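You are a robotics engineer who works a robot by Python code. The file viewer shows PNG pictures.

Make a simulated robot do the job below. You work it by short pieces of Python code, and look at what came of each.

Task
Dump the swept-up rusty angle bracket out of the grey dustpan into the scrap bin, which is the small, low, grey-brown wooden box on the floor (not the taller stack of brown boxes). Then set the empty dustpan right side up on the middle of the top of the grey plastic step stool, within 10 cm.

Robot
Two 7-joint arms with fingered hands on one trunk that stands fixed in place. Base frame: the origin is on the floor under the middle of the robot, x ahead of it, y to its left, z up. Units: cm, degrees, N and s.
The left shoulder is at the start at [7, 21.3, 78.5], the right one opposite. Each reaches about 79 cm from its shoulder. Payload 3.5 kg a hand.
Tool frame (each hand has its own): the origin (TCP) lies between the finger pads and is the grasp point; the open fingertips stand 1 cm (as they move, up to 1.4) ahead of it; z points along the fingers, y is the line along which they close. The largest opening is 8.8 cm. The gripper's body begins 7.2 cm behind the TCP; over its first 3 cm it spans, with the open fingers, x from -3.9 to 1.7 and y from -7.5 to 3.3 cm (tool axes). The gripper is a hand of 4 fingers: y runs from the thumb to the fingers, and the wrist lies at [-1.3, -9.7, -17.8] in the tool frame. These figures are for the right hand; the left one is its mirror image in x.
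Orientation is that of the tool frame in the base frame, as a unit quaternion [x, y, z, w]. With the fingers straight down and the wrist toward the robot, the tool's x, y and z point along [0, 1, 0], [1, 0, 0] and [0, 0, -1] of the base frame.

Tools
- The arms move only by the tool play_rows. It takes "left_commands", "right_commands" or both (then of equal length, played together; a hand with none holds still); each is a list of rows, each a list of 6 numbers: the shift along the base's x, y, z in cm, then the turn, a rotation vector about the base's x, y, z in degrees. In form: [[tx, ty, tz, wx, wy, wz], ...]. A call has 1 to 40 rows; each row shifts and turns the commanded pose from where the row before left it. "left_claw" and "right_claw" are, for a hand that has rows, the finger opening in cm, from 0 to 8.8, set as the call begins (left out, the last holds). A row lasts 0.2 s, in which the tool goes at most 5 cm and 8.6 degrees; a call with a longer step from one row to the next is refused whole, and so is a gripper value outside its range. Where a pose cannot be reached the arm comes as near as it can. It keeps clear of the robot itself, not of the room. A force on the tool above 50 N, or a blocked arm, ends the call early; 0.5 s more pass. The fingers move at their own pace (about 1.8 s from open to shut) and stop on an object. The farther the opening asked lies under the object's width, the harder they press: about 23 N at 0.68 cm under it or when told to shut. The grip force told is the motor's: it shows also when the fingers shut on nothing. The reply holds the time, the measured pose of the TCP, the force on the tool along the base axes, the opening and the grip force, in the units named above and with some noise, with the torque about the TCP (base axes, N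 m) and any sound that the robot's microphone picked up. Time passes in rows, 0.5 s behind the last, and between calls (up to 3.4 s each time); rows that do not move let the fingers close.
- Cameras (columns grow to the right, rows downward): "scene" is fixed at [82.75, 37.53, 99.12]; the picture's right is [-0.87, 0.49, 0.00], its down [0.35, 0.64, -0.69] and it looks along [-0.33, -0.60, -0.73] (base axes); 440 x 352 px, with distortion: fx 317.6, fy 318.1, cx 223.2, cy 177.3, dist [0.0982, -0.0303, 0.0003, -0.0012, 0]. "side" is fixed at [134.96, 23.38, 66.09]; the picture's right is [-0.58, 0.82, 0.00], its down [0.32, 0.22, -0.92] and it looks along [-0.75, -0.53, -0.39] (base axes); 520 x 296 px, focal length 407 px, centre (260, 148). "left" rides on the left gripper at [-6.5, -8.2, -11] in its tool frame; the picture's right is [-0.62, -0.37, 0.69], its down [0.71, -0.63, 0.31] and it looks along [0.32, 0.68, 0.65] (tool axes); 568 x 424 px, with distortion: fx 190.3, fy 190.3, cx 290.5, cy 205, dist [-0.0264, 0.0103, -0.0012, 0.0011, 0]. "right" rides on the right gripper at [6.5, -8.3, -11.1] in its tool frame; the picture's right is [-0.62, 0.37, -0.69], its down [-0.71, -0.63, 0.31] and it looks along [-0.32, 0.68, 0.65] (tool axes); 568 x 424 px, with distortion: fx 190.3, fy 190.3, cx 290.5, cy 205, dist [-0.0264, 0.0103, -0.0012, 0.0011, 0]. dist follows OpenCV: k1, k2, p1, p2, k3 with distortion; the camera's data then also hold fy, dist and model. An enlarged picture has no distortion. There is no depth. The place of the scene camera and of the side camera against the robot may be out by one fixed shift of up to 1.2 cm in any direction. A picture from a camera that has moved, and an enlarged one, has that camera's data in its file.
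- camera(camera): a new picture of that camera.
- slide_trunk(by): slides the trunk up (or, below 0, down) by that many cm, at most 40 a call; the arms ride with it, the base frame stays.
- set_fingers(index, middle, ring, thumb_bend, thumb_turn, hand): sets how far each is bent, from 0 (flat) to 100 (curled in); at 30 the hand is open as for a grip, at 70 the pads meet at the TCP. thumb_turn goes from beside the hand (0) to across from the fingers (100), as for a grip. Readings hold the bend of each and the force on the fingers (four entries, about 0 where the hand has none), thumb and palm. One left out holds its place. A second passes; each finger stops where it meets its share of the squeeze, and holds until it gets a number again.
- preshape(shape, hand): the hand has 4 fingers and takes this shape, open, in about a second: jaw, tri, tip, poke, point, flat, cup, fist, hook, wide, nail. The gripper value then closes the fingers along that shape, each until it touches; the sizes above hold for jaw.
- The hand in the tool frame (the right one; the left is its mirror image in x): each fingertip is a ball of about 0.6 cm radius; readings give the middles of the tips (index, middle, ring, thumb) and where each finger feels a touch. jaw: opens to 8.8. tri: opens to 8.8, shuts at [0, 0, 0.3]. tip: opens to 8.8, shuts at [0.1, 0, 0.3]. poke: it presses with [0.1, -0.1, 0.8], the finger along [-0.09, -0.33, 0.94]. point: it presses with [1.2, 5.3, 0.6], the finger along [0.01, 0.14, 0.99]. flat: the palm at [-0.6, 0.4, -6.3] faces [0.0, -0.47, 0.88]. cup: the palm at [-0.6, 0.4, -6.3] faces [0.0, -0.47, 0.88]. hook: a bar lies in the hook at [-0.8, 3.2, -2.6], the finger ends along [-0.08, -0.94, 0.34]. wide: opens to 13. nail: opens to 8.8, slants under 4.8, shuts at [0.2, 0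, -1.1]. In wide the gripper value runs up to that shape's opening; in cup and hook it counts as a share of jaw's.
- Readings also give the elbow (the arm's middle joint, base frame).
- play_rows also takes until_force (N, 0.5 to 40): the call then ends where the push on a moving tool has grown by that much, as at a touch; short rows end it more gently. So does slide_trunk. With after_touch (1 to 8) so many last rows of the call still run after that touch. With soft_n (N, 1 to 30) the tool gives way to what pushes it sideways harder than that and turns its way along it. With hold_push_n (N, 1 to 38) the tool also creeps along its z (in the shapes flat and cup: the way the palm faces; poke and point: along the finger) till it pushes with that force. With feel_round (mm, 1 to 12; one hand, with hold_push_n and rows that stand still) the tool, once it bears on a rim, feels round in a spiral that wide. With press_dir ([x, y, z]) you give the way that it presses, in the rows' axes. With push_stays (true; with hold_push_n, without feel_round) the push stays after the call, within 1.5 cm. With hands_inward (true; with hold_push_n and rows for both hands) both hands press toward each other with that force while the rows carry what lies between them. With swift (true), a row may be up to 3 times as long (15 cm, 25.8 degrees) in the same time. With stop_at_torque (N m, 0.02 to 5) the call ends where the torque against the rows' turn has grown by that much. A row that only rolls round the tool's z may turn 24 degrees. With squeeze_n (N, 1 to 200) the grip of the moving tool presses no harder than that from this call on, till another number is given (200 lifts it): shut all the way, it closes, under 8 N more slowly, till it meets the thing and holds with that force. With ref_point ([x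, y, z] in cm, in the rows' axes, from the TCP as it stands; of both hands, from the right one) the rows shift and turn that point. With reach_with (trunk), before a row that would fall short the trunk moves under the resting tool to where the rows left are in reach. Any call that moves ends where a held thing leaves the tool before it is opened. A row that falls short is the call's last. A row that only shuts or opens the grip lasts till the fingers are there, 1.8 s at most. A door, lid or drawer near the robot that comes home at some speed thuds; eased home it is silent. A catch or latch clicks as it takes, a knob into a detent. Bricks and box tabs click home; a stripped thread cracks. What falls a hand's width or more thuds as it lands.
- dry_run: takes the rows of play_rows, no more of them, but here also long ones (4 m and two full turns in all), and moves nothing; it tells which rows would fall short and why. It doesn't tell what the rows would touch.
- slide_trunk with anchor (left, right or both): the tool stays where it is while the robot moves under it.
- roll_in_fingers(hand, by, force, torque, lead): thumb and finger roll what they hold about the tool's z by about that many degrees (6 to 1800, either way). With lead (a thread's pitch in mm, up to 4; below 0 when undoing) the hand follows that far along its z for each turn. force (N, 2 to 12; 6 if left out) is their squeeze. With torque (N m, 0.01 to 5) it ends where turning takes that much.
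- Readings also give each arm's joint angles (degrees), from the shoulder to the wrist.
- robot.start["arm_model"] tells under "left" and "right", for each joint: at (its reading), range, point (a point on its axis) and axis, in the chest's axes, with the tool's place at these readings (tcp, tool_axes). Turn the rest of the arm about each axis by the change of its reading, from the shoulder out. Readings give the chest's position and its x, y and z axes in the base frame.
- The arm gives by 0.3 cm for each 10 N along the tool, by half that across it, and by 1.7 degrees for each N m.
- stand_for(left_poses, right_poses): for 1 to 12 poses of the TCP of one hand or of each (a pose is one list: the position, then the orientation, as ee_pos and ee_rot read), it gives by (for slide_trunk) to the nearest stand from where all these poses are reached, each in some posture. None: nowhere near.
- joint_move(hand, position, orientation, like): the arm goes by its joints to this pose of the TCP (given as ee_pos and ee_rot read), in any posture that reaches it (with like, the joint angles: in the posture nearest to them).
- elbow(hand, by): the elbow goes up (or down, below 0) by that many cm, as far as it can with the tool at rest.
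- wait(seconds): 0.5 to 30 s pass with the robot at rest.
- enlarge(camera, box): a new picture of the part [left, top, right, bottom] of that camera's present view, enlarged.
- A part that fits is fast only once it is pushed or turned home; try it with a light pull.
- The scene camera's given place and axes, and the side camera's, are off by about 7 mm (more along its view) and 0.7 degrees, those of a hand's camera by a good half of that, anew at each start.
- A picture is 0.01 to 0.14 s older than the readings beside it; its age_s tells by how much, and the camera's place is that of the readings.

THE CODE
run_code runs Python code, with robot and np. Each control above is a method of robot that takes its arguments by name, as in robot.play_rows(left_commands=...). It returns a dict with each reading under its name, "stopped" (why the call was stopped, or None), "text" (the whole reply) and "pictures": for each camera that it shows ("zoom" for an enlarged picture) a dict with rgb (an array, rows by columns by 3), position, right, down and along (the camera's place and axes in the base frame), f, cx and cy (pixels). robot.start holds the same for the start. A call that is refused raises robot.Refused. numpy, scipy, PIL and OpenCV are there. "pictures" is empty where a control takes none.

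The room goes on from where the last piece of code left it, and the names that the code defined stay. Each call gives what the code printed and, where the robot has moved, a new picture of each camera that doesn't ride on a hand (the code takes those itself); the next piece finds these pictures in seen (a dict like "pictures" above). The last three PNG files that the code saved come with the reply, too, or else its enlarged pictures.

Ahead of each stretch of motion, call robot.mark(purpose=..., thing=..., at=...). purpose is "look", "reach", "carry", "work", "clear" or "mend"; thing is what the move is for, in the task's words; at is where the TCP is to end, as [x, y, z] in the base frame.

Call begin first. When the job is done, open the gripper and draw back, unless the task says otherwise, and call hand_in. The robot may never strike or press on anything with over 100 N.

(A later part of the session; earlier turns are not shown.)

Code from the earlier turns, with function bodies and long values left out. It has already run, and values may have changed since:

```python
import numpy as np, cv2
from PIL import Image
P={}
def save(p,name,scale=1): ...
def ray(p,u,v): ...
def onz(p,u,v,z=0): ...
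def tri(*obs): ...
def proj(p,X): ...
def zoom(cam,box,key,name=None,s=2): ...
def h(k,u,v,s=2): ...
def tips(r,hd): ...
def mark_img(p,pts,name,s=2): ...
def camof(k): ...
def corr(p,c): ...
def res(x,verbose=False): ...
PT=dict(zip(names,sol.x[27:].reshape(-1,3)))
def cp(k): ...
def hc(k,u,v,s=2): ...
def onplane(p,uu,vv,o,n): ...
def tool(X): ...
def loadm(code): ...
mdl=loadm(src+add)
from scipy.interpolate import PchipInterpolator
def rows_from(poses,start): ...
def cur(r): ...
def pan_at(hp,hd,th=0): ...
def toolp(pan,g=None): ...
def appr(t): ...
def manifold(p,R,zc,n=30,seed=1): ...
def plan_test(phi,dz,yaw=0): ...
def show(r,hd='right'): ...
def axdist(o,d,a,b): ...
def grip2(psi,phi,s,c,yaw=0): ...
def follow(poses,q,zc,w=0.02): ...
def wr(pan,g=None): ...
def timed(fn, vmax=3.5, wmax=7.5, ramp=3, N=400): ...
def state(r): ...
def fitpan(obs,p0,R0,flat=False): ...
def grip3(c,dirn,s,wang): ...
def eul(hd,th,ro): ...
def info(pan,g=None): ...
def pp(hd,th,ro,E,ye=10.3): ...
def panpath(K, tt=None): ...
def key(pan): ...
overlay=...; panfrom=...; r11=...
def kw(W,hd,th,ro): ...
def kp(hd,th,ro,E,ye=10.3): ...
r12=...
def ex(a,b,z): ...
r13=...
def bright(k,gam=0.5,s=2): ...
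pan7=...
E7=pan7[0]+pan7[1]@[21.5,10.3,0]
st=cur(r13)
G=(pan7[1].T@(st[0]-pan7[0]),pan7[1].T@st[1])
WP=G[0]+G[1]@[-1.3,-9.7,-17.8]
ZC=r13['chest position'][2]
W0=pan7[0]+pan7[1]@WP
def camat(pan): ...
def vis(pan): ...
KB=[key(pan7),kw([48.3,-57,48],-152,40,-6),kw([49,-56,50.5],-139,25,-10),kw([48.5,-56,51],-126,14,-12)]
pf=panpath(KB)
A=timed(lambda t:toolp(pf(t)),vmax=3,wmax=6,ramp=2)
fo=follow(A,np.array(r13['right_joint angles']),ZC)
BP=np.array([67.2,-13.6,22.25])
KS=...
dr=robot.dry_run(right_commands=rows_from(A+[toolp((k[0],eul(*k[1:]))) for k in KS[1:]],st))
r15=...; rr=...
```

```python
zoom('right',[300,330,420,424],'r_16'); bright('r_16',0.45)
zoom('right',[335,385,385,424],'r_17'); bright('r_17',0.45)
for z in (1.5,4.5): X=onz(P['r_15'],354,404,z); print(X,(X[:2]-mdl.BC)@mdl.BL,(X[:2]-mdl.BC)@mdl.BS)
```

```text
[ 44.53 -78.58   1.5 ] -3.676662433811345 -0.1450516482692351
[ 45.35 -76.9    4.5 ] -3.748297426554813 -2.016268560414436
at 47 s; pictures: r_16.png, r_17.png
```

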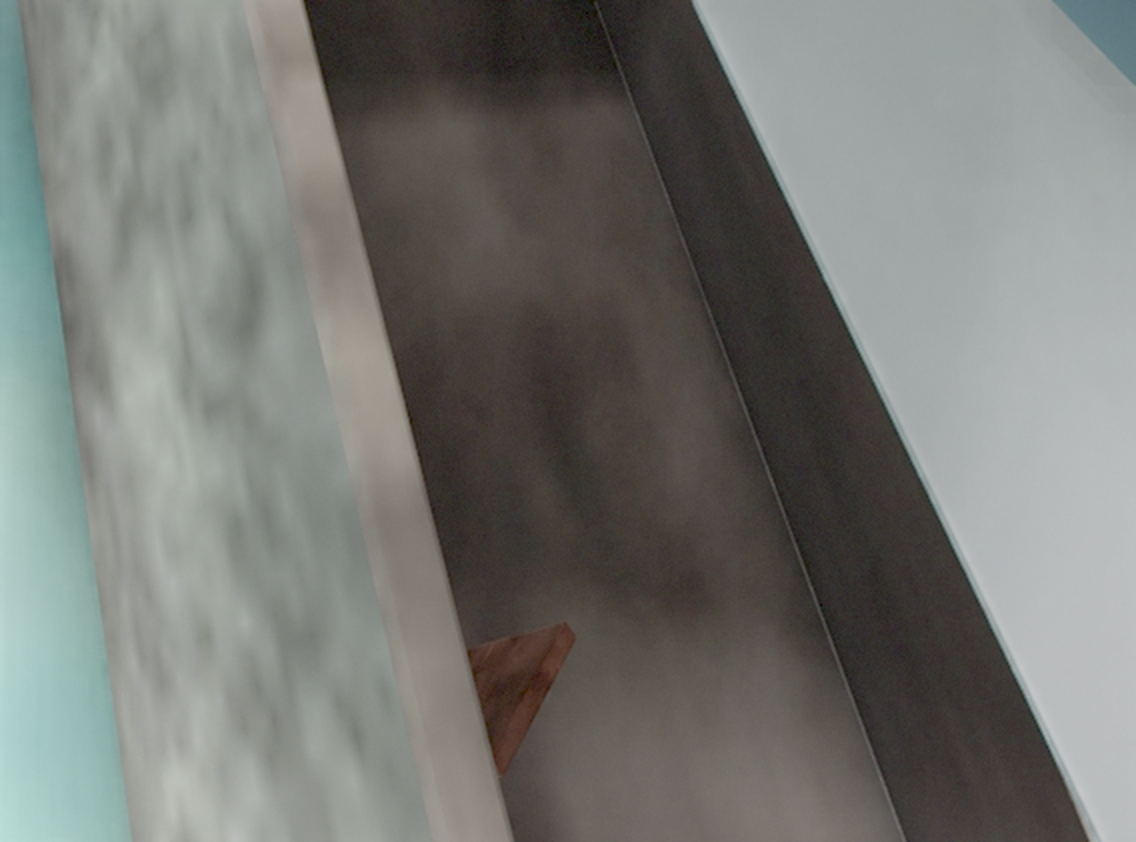

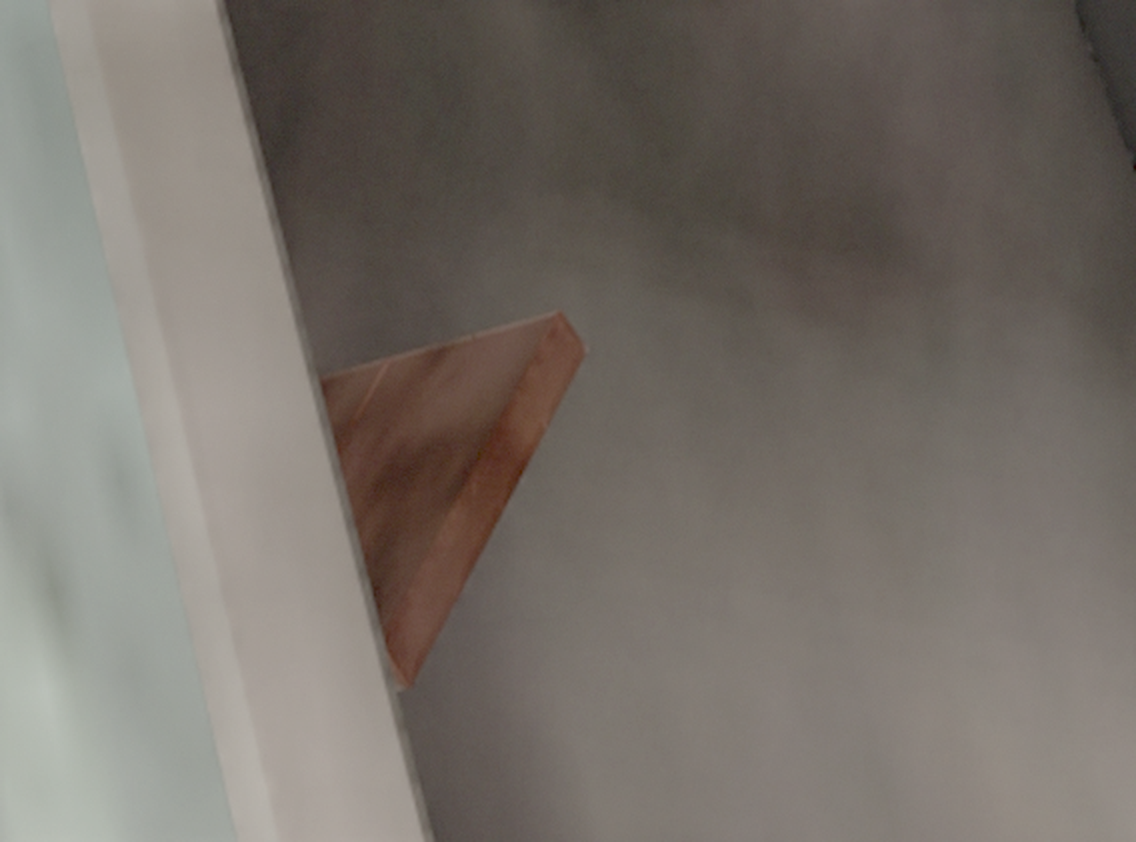

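```python
st=cur(r15)
KS=[key(panfrom(r15)),kw([49,-51,48],-95,5,-7),kw([51,-44,44.5],-62,0,-2),kw([56,-35,41],-28,0,0),(BP+[-0.5,-0.5,5.5],-5,0,0),(BP+[0,0,3],0,0,0)]
pf=panpath(KS); A=timed(lambda t:toolp(pf(t)),vmax=3.2,wmax=7,ramp=3)
for t_ in np.linspace(0,1,9): print(*info(pf(t_)))
fo=follow(A,np.array(r15['right_joint angles']),r15['chest position'][2]); print(len(A),[o[2]['post'] for o in fo])
dr=robot.dry_run(right_commands=rows_from(A+[toolp((BP,np.eye(3)))],st)); print(dr['text'])
if 'every row' in dr['text'] and min(o[2]['post'] for o in fo)>5.5:
    r=robot.play_rows(right_commands=rows_from(A,st)); state(r); r18=r; print(A[-1][0])
    zoom('side',[170,120,400,280],'si_18'); zoom('scene',[85,165,255,305],'sc_18')
    overlay('si_18',panfrom(r)); overlay('sc_18',panfrom(r))
```

```text
W [48.0, -56.0, 51.0] 54.4 line 19.5 hand {} pan {'upr': 7.6}
W [49.0, -54.0, 50.0] 53.1 line 21.0 hand {} pan {}
W [49.0, -51.0, 48.0] 51.7 line 22.6 hand {} pan {}
W [50.0, -48.0, 46.0] 50.4 line 24.8 hand {} pan {}
W [51.0, -44.0, 45.0] 49.6 line 27.5 hand {} pan {}
W [53.0, -41.0, 43.0] 49.6 line 30.4 hand {} pan {}
W [55.0, -36.0, 41.0] 50.6 line 33.7 hand {} pan {'stool': 8.7, 'left': 8.8}
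W [58.0, -30.0, 40.0] 52.5 line 37.2 hand {'left': 5.6} pan {'stool': 7.2, 'left': 3.6}
W [63.0, -28.0, 36.0] 56.8 line 38.7 hand {'stool': 7.0, 'left': 4.3} pan {'stool': 2.9, 'left': 2.6}
22 [9.5, 9.5, 9.4, 9.3, 9.3, 9.4, 9.5, 9.8, 10.2, 10.6, 10.8, 11.0, 11.5, 12.2, 13.2, 14.6, 16.4, 18.6, 21.3, 23.4, 25.2, 26.2]
every row is in reach
right fingertips at the last pose, as now bent (base frame): [[60.2, -12.2, 26.0], [61.3, -13.4, 25.5], [62.7, -13.7, 25.3], [57.9, -8.0, 29.1]]
stop None t 52.3 pos [59.74, -10.2, 25.85] q [ 89.5  27.   66.7  44.7   4.7 -71.2 -84. ] elbow [34.72, -32.36, 44.09] chest [0.1, -0.1, 45.45]
F [-0.8, -0.4, -2.9] T [0.11, 0.37, 0.0] w 0.25 gf 23.2 bend [91.0, 96.0, 95.0, 72.0, 12.0] ff [7.1, 11.4, 7.3, 0.1, 17.8, 1.6]
tips [[0.46, -0.18, -3.7], [-0.86, -1.23, -4.25], [-2.21, -1.11, -4.43], [4.15, 4.12, -3.46]]
clear {'post': 25.8, 'upr': 35.5, 'shelf': 46.4, 'crate': 24.0, 'stool': 3.8, 'bin': 39.8, 'left': 3.3, 'base': 14.1, 'floor': 23.1}
right_touch : [[0.67, -0.69, -3.89], [-0.81, -1.11, -4.39], [-2.13, -1.0, -4.79], [1.62, -0.88, -6.25]]
right joints allow a turn about the tool's z of : [140.0, -10.0]
[ 59.91 -10.02  25.93]
at 52 s; pictures: scene, side, si_18.png, sc_18.png
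```

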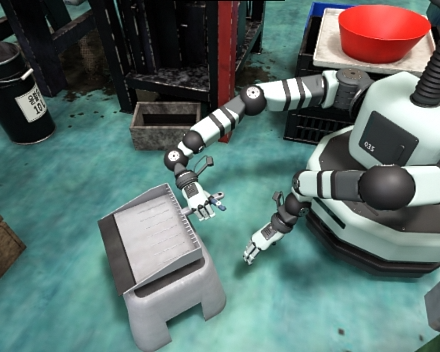

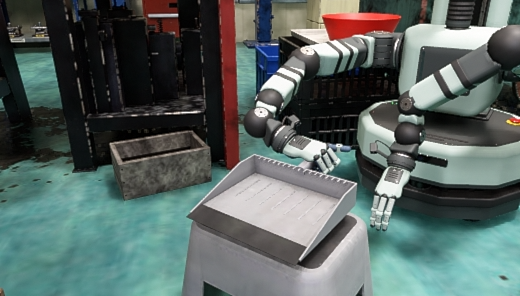

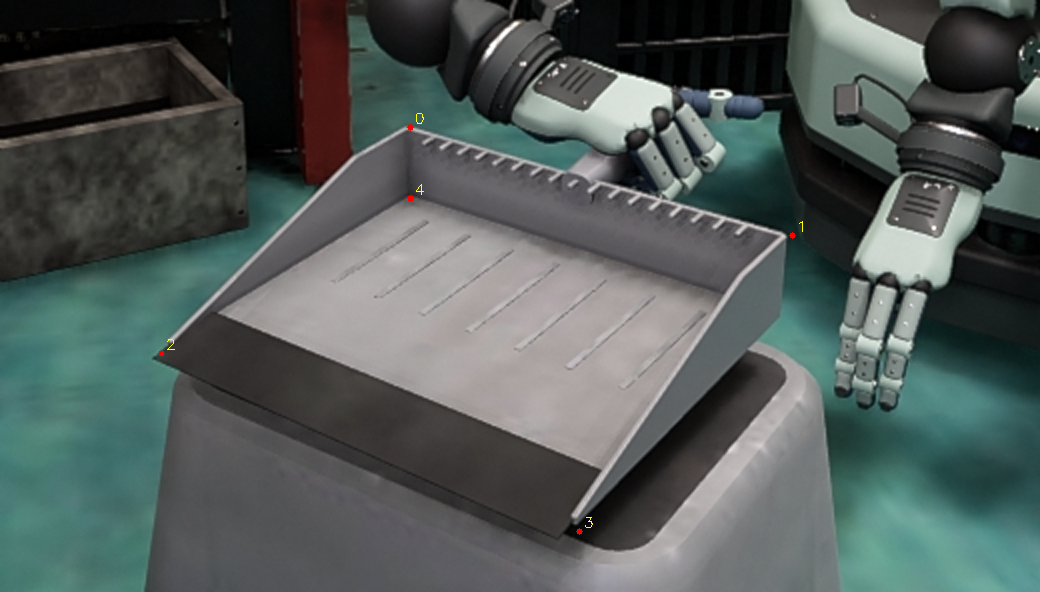

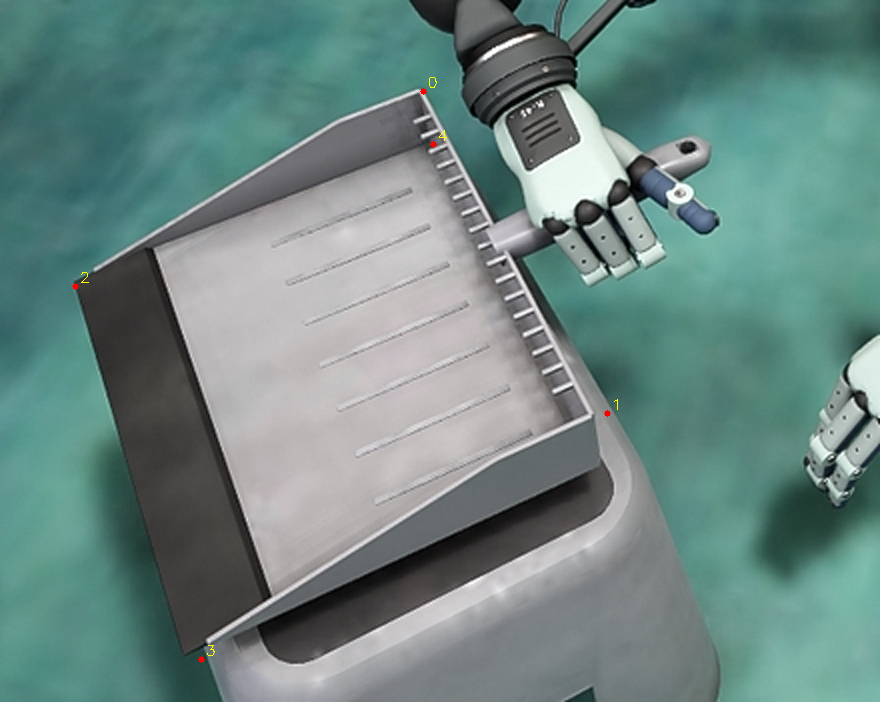

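```python
pan8=fitpan([('backF','si_18',410,127),('backR','si_18',786,235),('lipF','si_18',152,358),('lipR','si_18',559,539),('botR','si_18',779,314),('backF','sc_18',422,90),('backR','sc_18',593,415),('lipR','sc_18',183,654),('botR','sc_18',601,463),('hole','sc_18',686,147)],*panfrom(r18))
st=cur(r18); G=(pan8[1].T@(st[0]-pan8[0]),pan8[1].T@st[1])
BP=np.array([66.8,-13.6,22.2])
pf=panpath([key(pan8),(BP+[0,0,1.2],-1,0,0),(BP+[0,0,-0.6],-1,0,0)],tt=[0,0.5,1])
A=timed(lambda t:toolp(pf(t)),vmax=0.4,wmax=1.5,ramp=1)
dr=robot.dry_run(right_commands=rows_from(A,st)); print(len(A),dr['text'])
if 'every row' in dr['text']:
    robot.mark(purpose='carry',thing='empty dustpan, onto the step stool',at=[float(v) for v in toolp((BP,np.eye(3)))[0].round(1)])
    r=robot.play_rows(right_commands=rows_from(A,st),until_force=2.5); state(r); r19=r; print(key(panfrom(r)))
    zoom('side',[170,120,400,280],'si_19'); zoom('scene',[85,165,255,305],'sc_19')
    overlay('si_19',panfrom(r)); overlay('sc_19',panfrom(r))
```

```text
pan [ 67.32 -13.8   25.33] yaw,pitch,roll [-1.97  1.8   0.78] res [0.1  0.06 0.12 0.08 0.03 0.05 0.07 0.11 0.07 0.12]
12 every row is in reach
right fingertips at the last pose, as now bent (base frame): [[59.6, -12.1, 25.0], [60.8, -13.3, 24.6], [62.1, -13.6, 24.4], [57.1, -7.9, 28.0]]
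stop stopped in row 12 (right hand): the force on the tool changed by as much as was asked; the commanded pose now lies on the row's line, as far along as the tool got t 55.2 pos [59.35, -9.98, 22.45] q [ 86.3  26.5  65.1  44.4   1.6 -69.9 -86.9] elbow [34.54, -32.07, 42.61] chest [0.08, -0.1, 45.45]
F [0.4, 0.4, 0.8] T [0.04, 0.24, 0.03] w 0.26 gf 22.5 bend [91.0, 96.0, 95.0, 72.0, 12.0] ff [8.7, 10.4, 7.3, 0.1, 18.5, 3.5]
tips [[0.59, -0.18, -3.63], [-0.86, -1.23, -4.25], [-2.19, -1.16, -4.62], [4.15, 4.12, -3.46]]
clear {'post': 26.0, 'upr': 35.7, 'shelf': 45.8, 'crate': 24.0, 'stool': 1.2, 'bin': 38.6, 'left': 3.0, 'base': 13.7, 'floor': 19.6}
right_touch : [[0.87, -0.75, -3.91], [-0.79, -1.16, -4.54], [-2.15, -1.0, -4.92], [1.57, -0.86, -6.35]]
right joints allow a turn about the tool's z of : [140.0, -10.0]
(array([ 67.01, -13.45,  22.27]), np.float64(-0.9210236344969093), np.float64(-0.4747384685783004), np.float64(0.17391427622896793))
at 55 s; pictures: scene, side, si_19.png, sc_19.png
```

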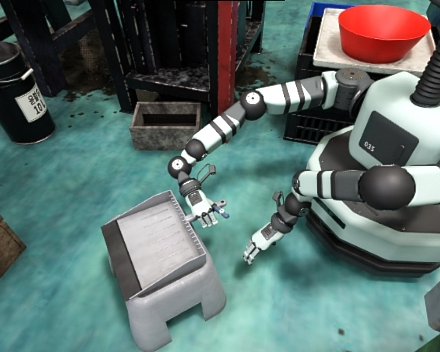

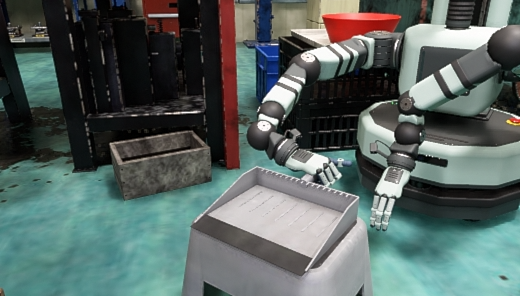

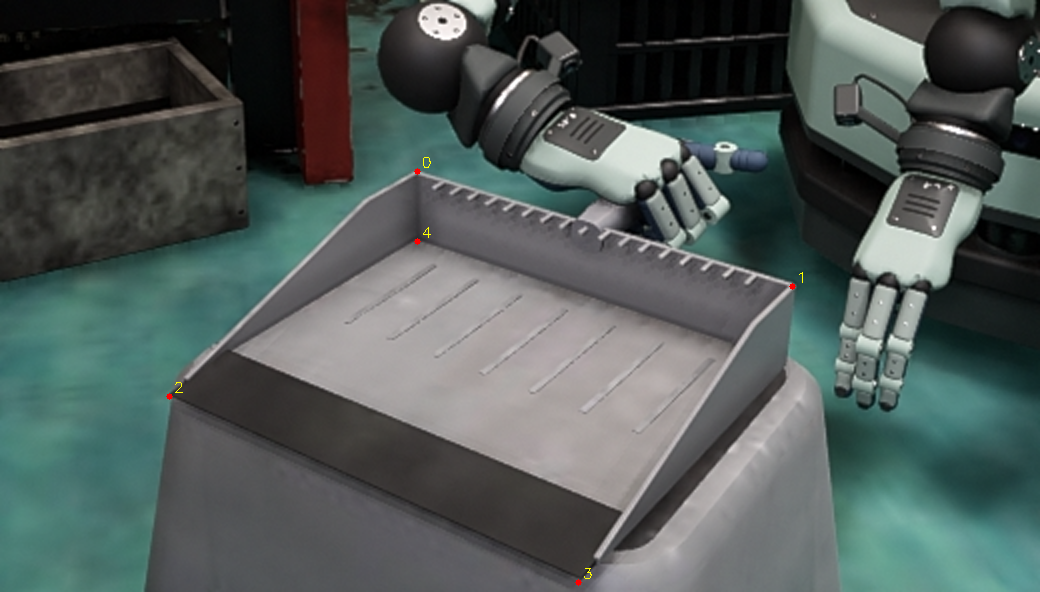

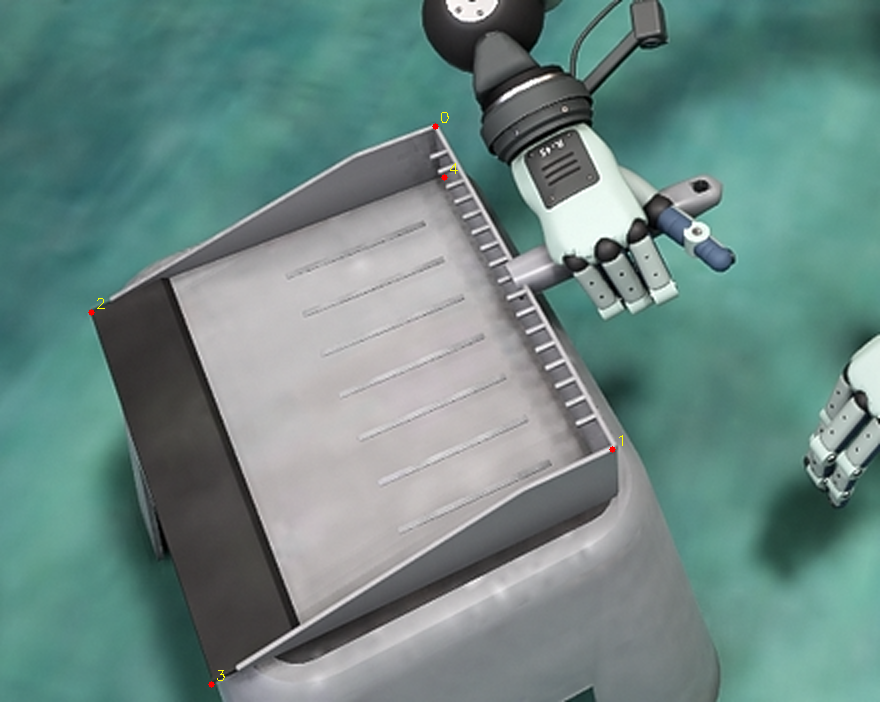

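```python
pan9=panfrom(r19)
robot.mark(purpose='clear',thing='empty dustpan',at=[52,-17,38])
r=robot.play_rows(right_commands=[[0]*6],right_claw=8.8); state(r); r20=r
print('tips in pan',((tips(r,'right')-pan9[0])@pan9[1]).round(1))
zoom('side',[170,120,400,280],'si_20'); zoom('scene',[85,165,255,305],'sc_20'); overlay('si_20',pan9); overlay('sc_20',pan9)
```

```text
stop None t 56.4 pos [59.37, -10.09, 22.56] q [ 86.4  26.3  65.   44.1   1.6 -70.1 -86.9] elbow [34.46, -32.09, 42.46] chest [0.06, -0.09, 45.45]
F [0.1, -0.2, 2.6] T [-0.13, -0.02, 0.0] w 3.97 gf 0.1 bend [60.0, 53.0, 58.0, 74.0, 13.0] ff [0.0, 0.0, 0.0, 0.1, 2.8, 0.0]
tips [[0.67, 2.74, -1.37], [-0.86, 3.06, -0.92], [-2.38, 2.64, -1.31], [4.15, 4.12, -3.46]]
clear {'post': 26.1, 'upr': 35.8, 'shelf': 45.9, 'crate': 24.0, 'stool': 1.3, 'bin': 38.7, 'left': 3.0, 'base': 13.7, 'floor': 19.7}
right_mean force : [-0.14, 0.39, 1.45]
right_touch : [None, None, None, [1.64, -0.93, -6.11]]
right joints allow a turn about the tool's z of : [140.0, -10.0]
tips in pan [[-7.4  5.   2.9]
 [-6.   5.3  2.2]
 [-4.5  4.6  1.9]
 [-9.9  5.4  6.4]]
at 56 s; pictures: scene, side, si_20.png, sc_20.png
```

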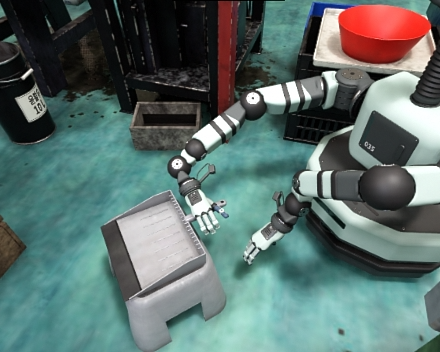

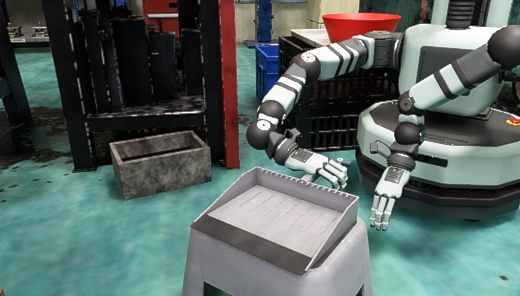

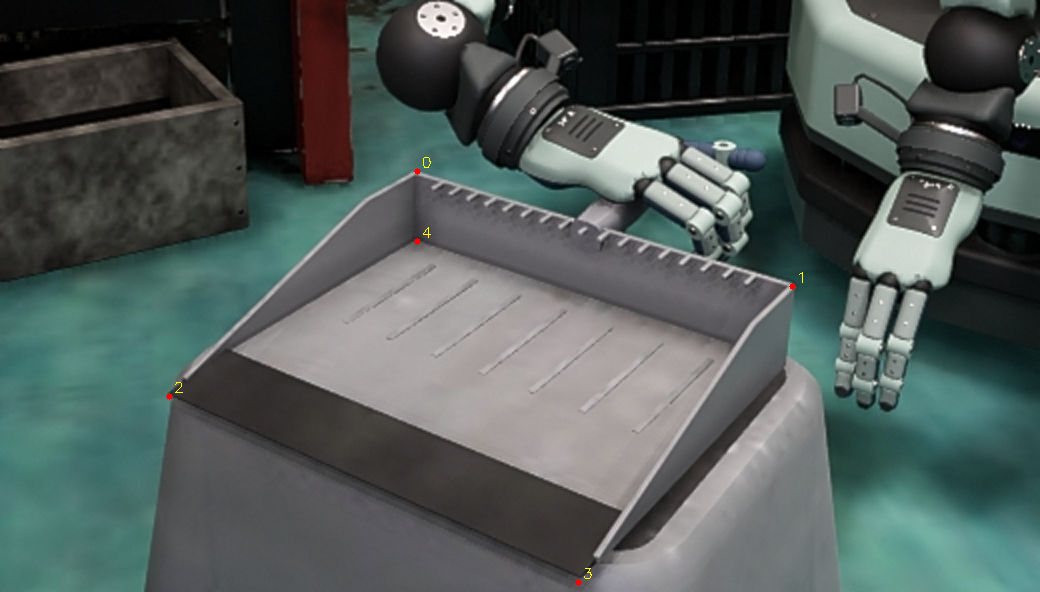

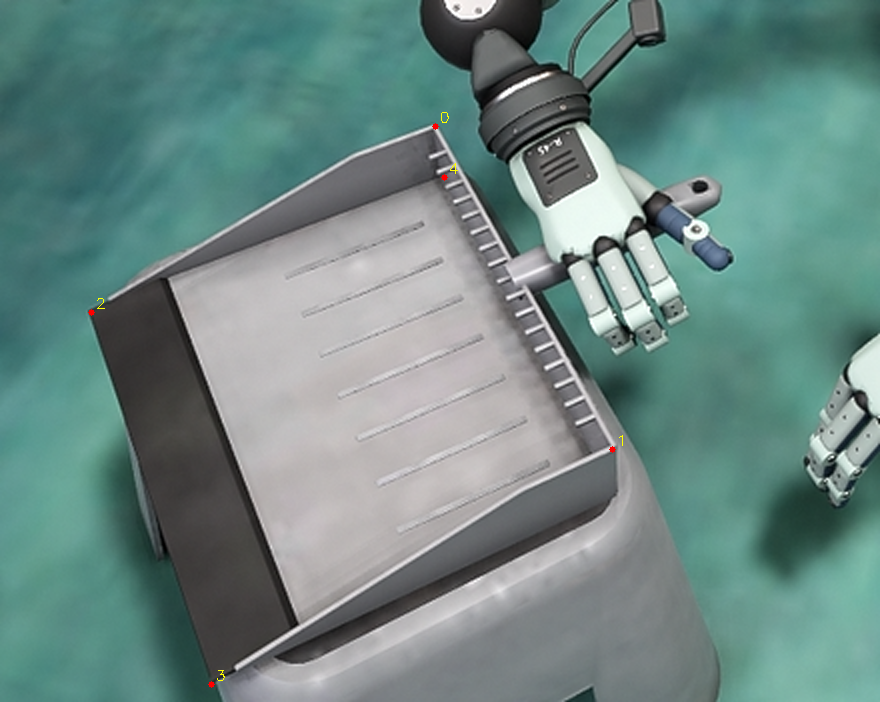

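```python
st=cur(r20)
path=PchipInterpolator([0,0.35,0.65,1],[st[0],st[0]+[-0.3,0,7],st[0]+[-3,-3,13],st[0]+[-8,-10,18]])
A=timed(lambda t:(path(t),st[1]),vmax=3,ramp=3)
dr=robot.dry_run(right_commands=rows_from(A,st)); print(len(A),dr['text'])
if 'every row' in dr['text']:
    robot.mark(purpose='clear',thing='empty dustpan',at=[float(v) for v in A[-1][0].round(1)])
    r=robot.play_rows(right_commands=rows_from(A,st)); state(r); r21=r
    zoom('side',[170,120,400,280],'si_21'); zoom('scene',[85,165,255,305],'sc_21'); overlay('si_21',pan9); overlay('sc_21',pan9)
    zoom('scene',[120,90,250,170],'sc_bin2'); mark_img(cp('sc_bin2'),[PT[n_] for n_ in ('b1','b2','b3','b4','b1f','b2f')],'sc_bin2.png')
```

```text
12 every row is in reach
right fingertips at the last pose, as now bent (base frame): [[51.6, -18.3, 43.0], [53.1, -18.0, 42.3], [54.5, -18.7, 41.9], [49.1, -17.9, 46.5]]
stop None t 59.2 pos [51.23, -20.21, 40.49] q [118.7  52.6  59.3  75.6  17.  -73.3 -84. ] elbow [24.92, -43.12, 53.09] chest [0.2, 0.02, 44.66]
F [0.1, -0.7, -0.2] T [0.02, 0.0, -0.01] w 3.97 gf 0.0 bend [60.0, 53.0, 58.0, 73.0, 13.0] ff [0.1, 0.1, 0.0, 0.1, 0.0, 0.0]
tips [[0.67, 2.74, -1.37], [-0.86, 3.06, -0.92], [-2.38, 2.64, -1.31], [4.15, 4.12, -3.46]]
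clear {'post': 13.7, 'upr': 22.9, 'shelf': 42.0, 'crate': 19.9, 'stool': 19.6, 'bin': 42.0, 'left': 4.0, 'base': 15.8, 'floor': 37.5}
right joints allow a turn about the tool's z of : [160.0, -20.0]
at 59 s; pictures: scene, side, si_21.png, sc_21.png, sc_bin2.png
```

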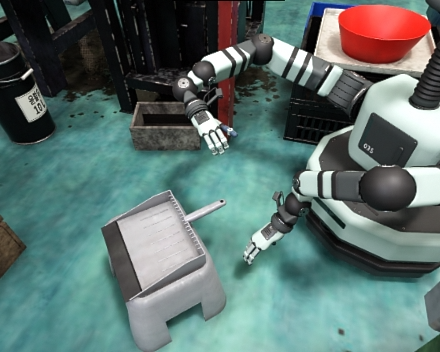

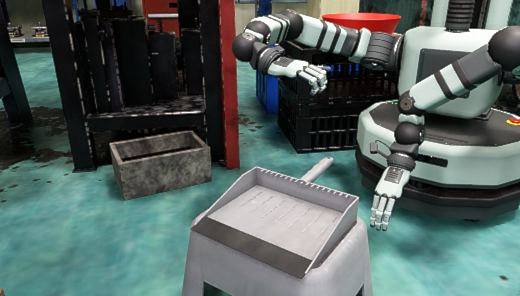

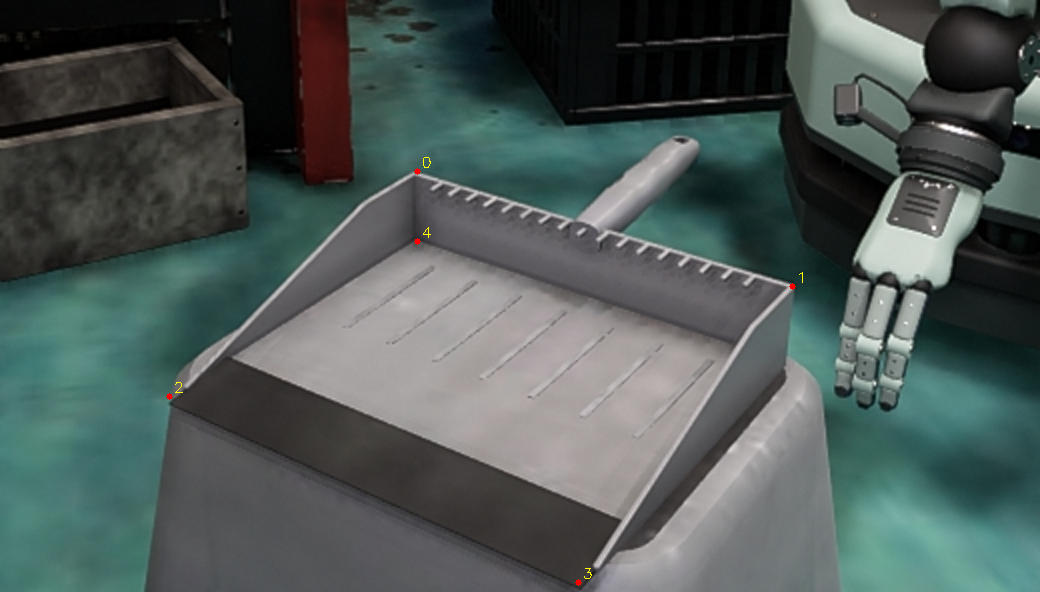

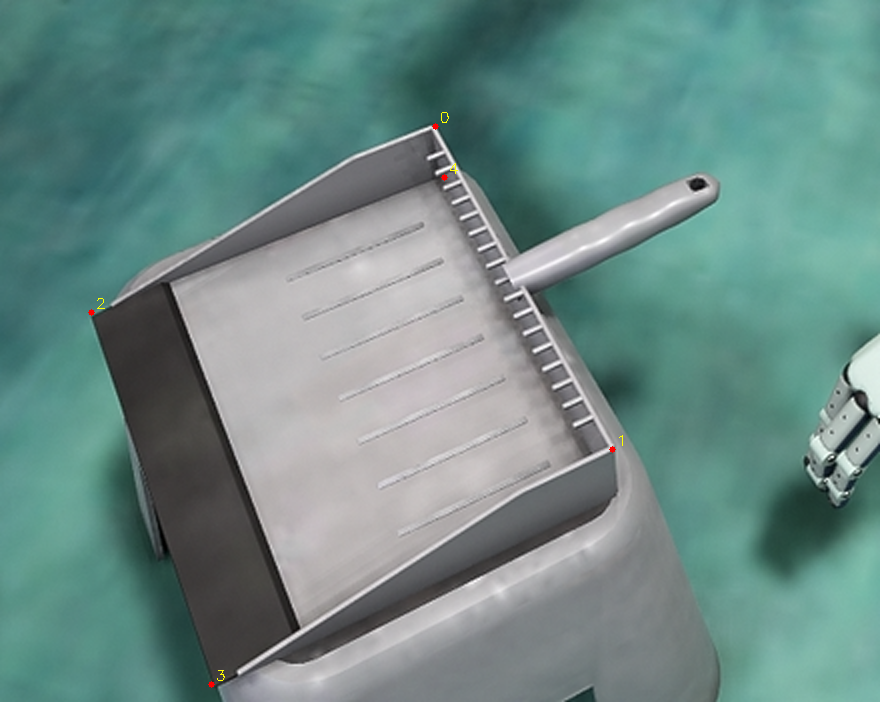

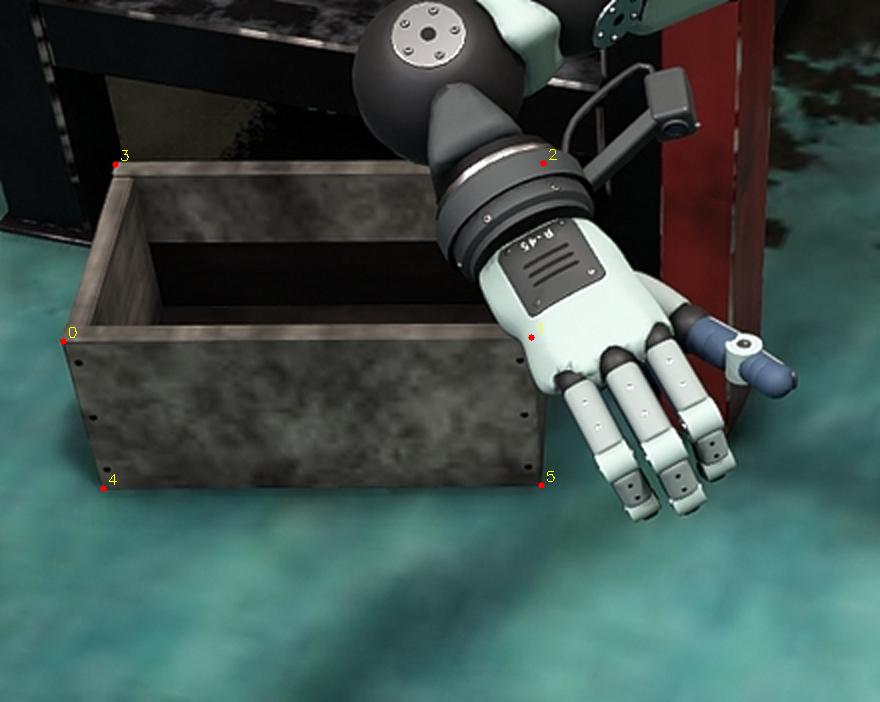

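Request:
hand_in()

```text
Handed in.
```

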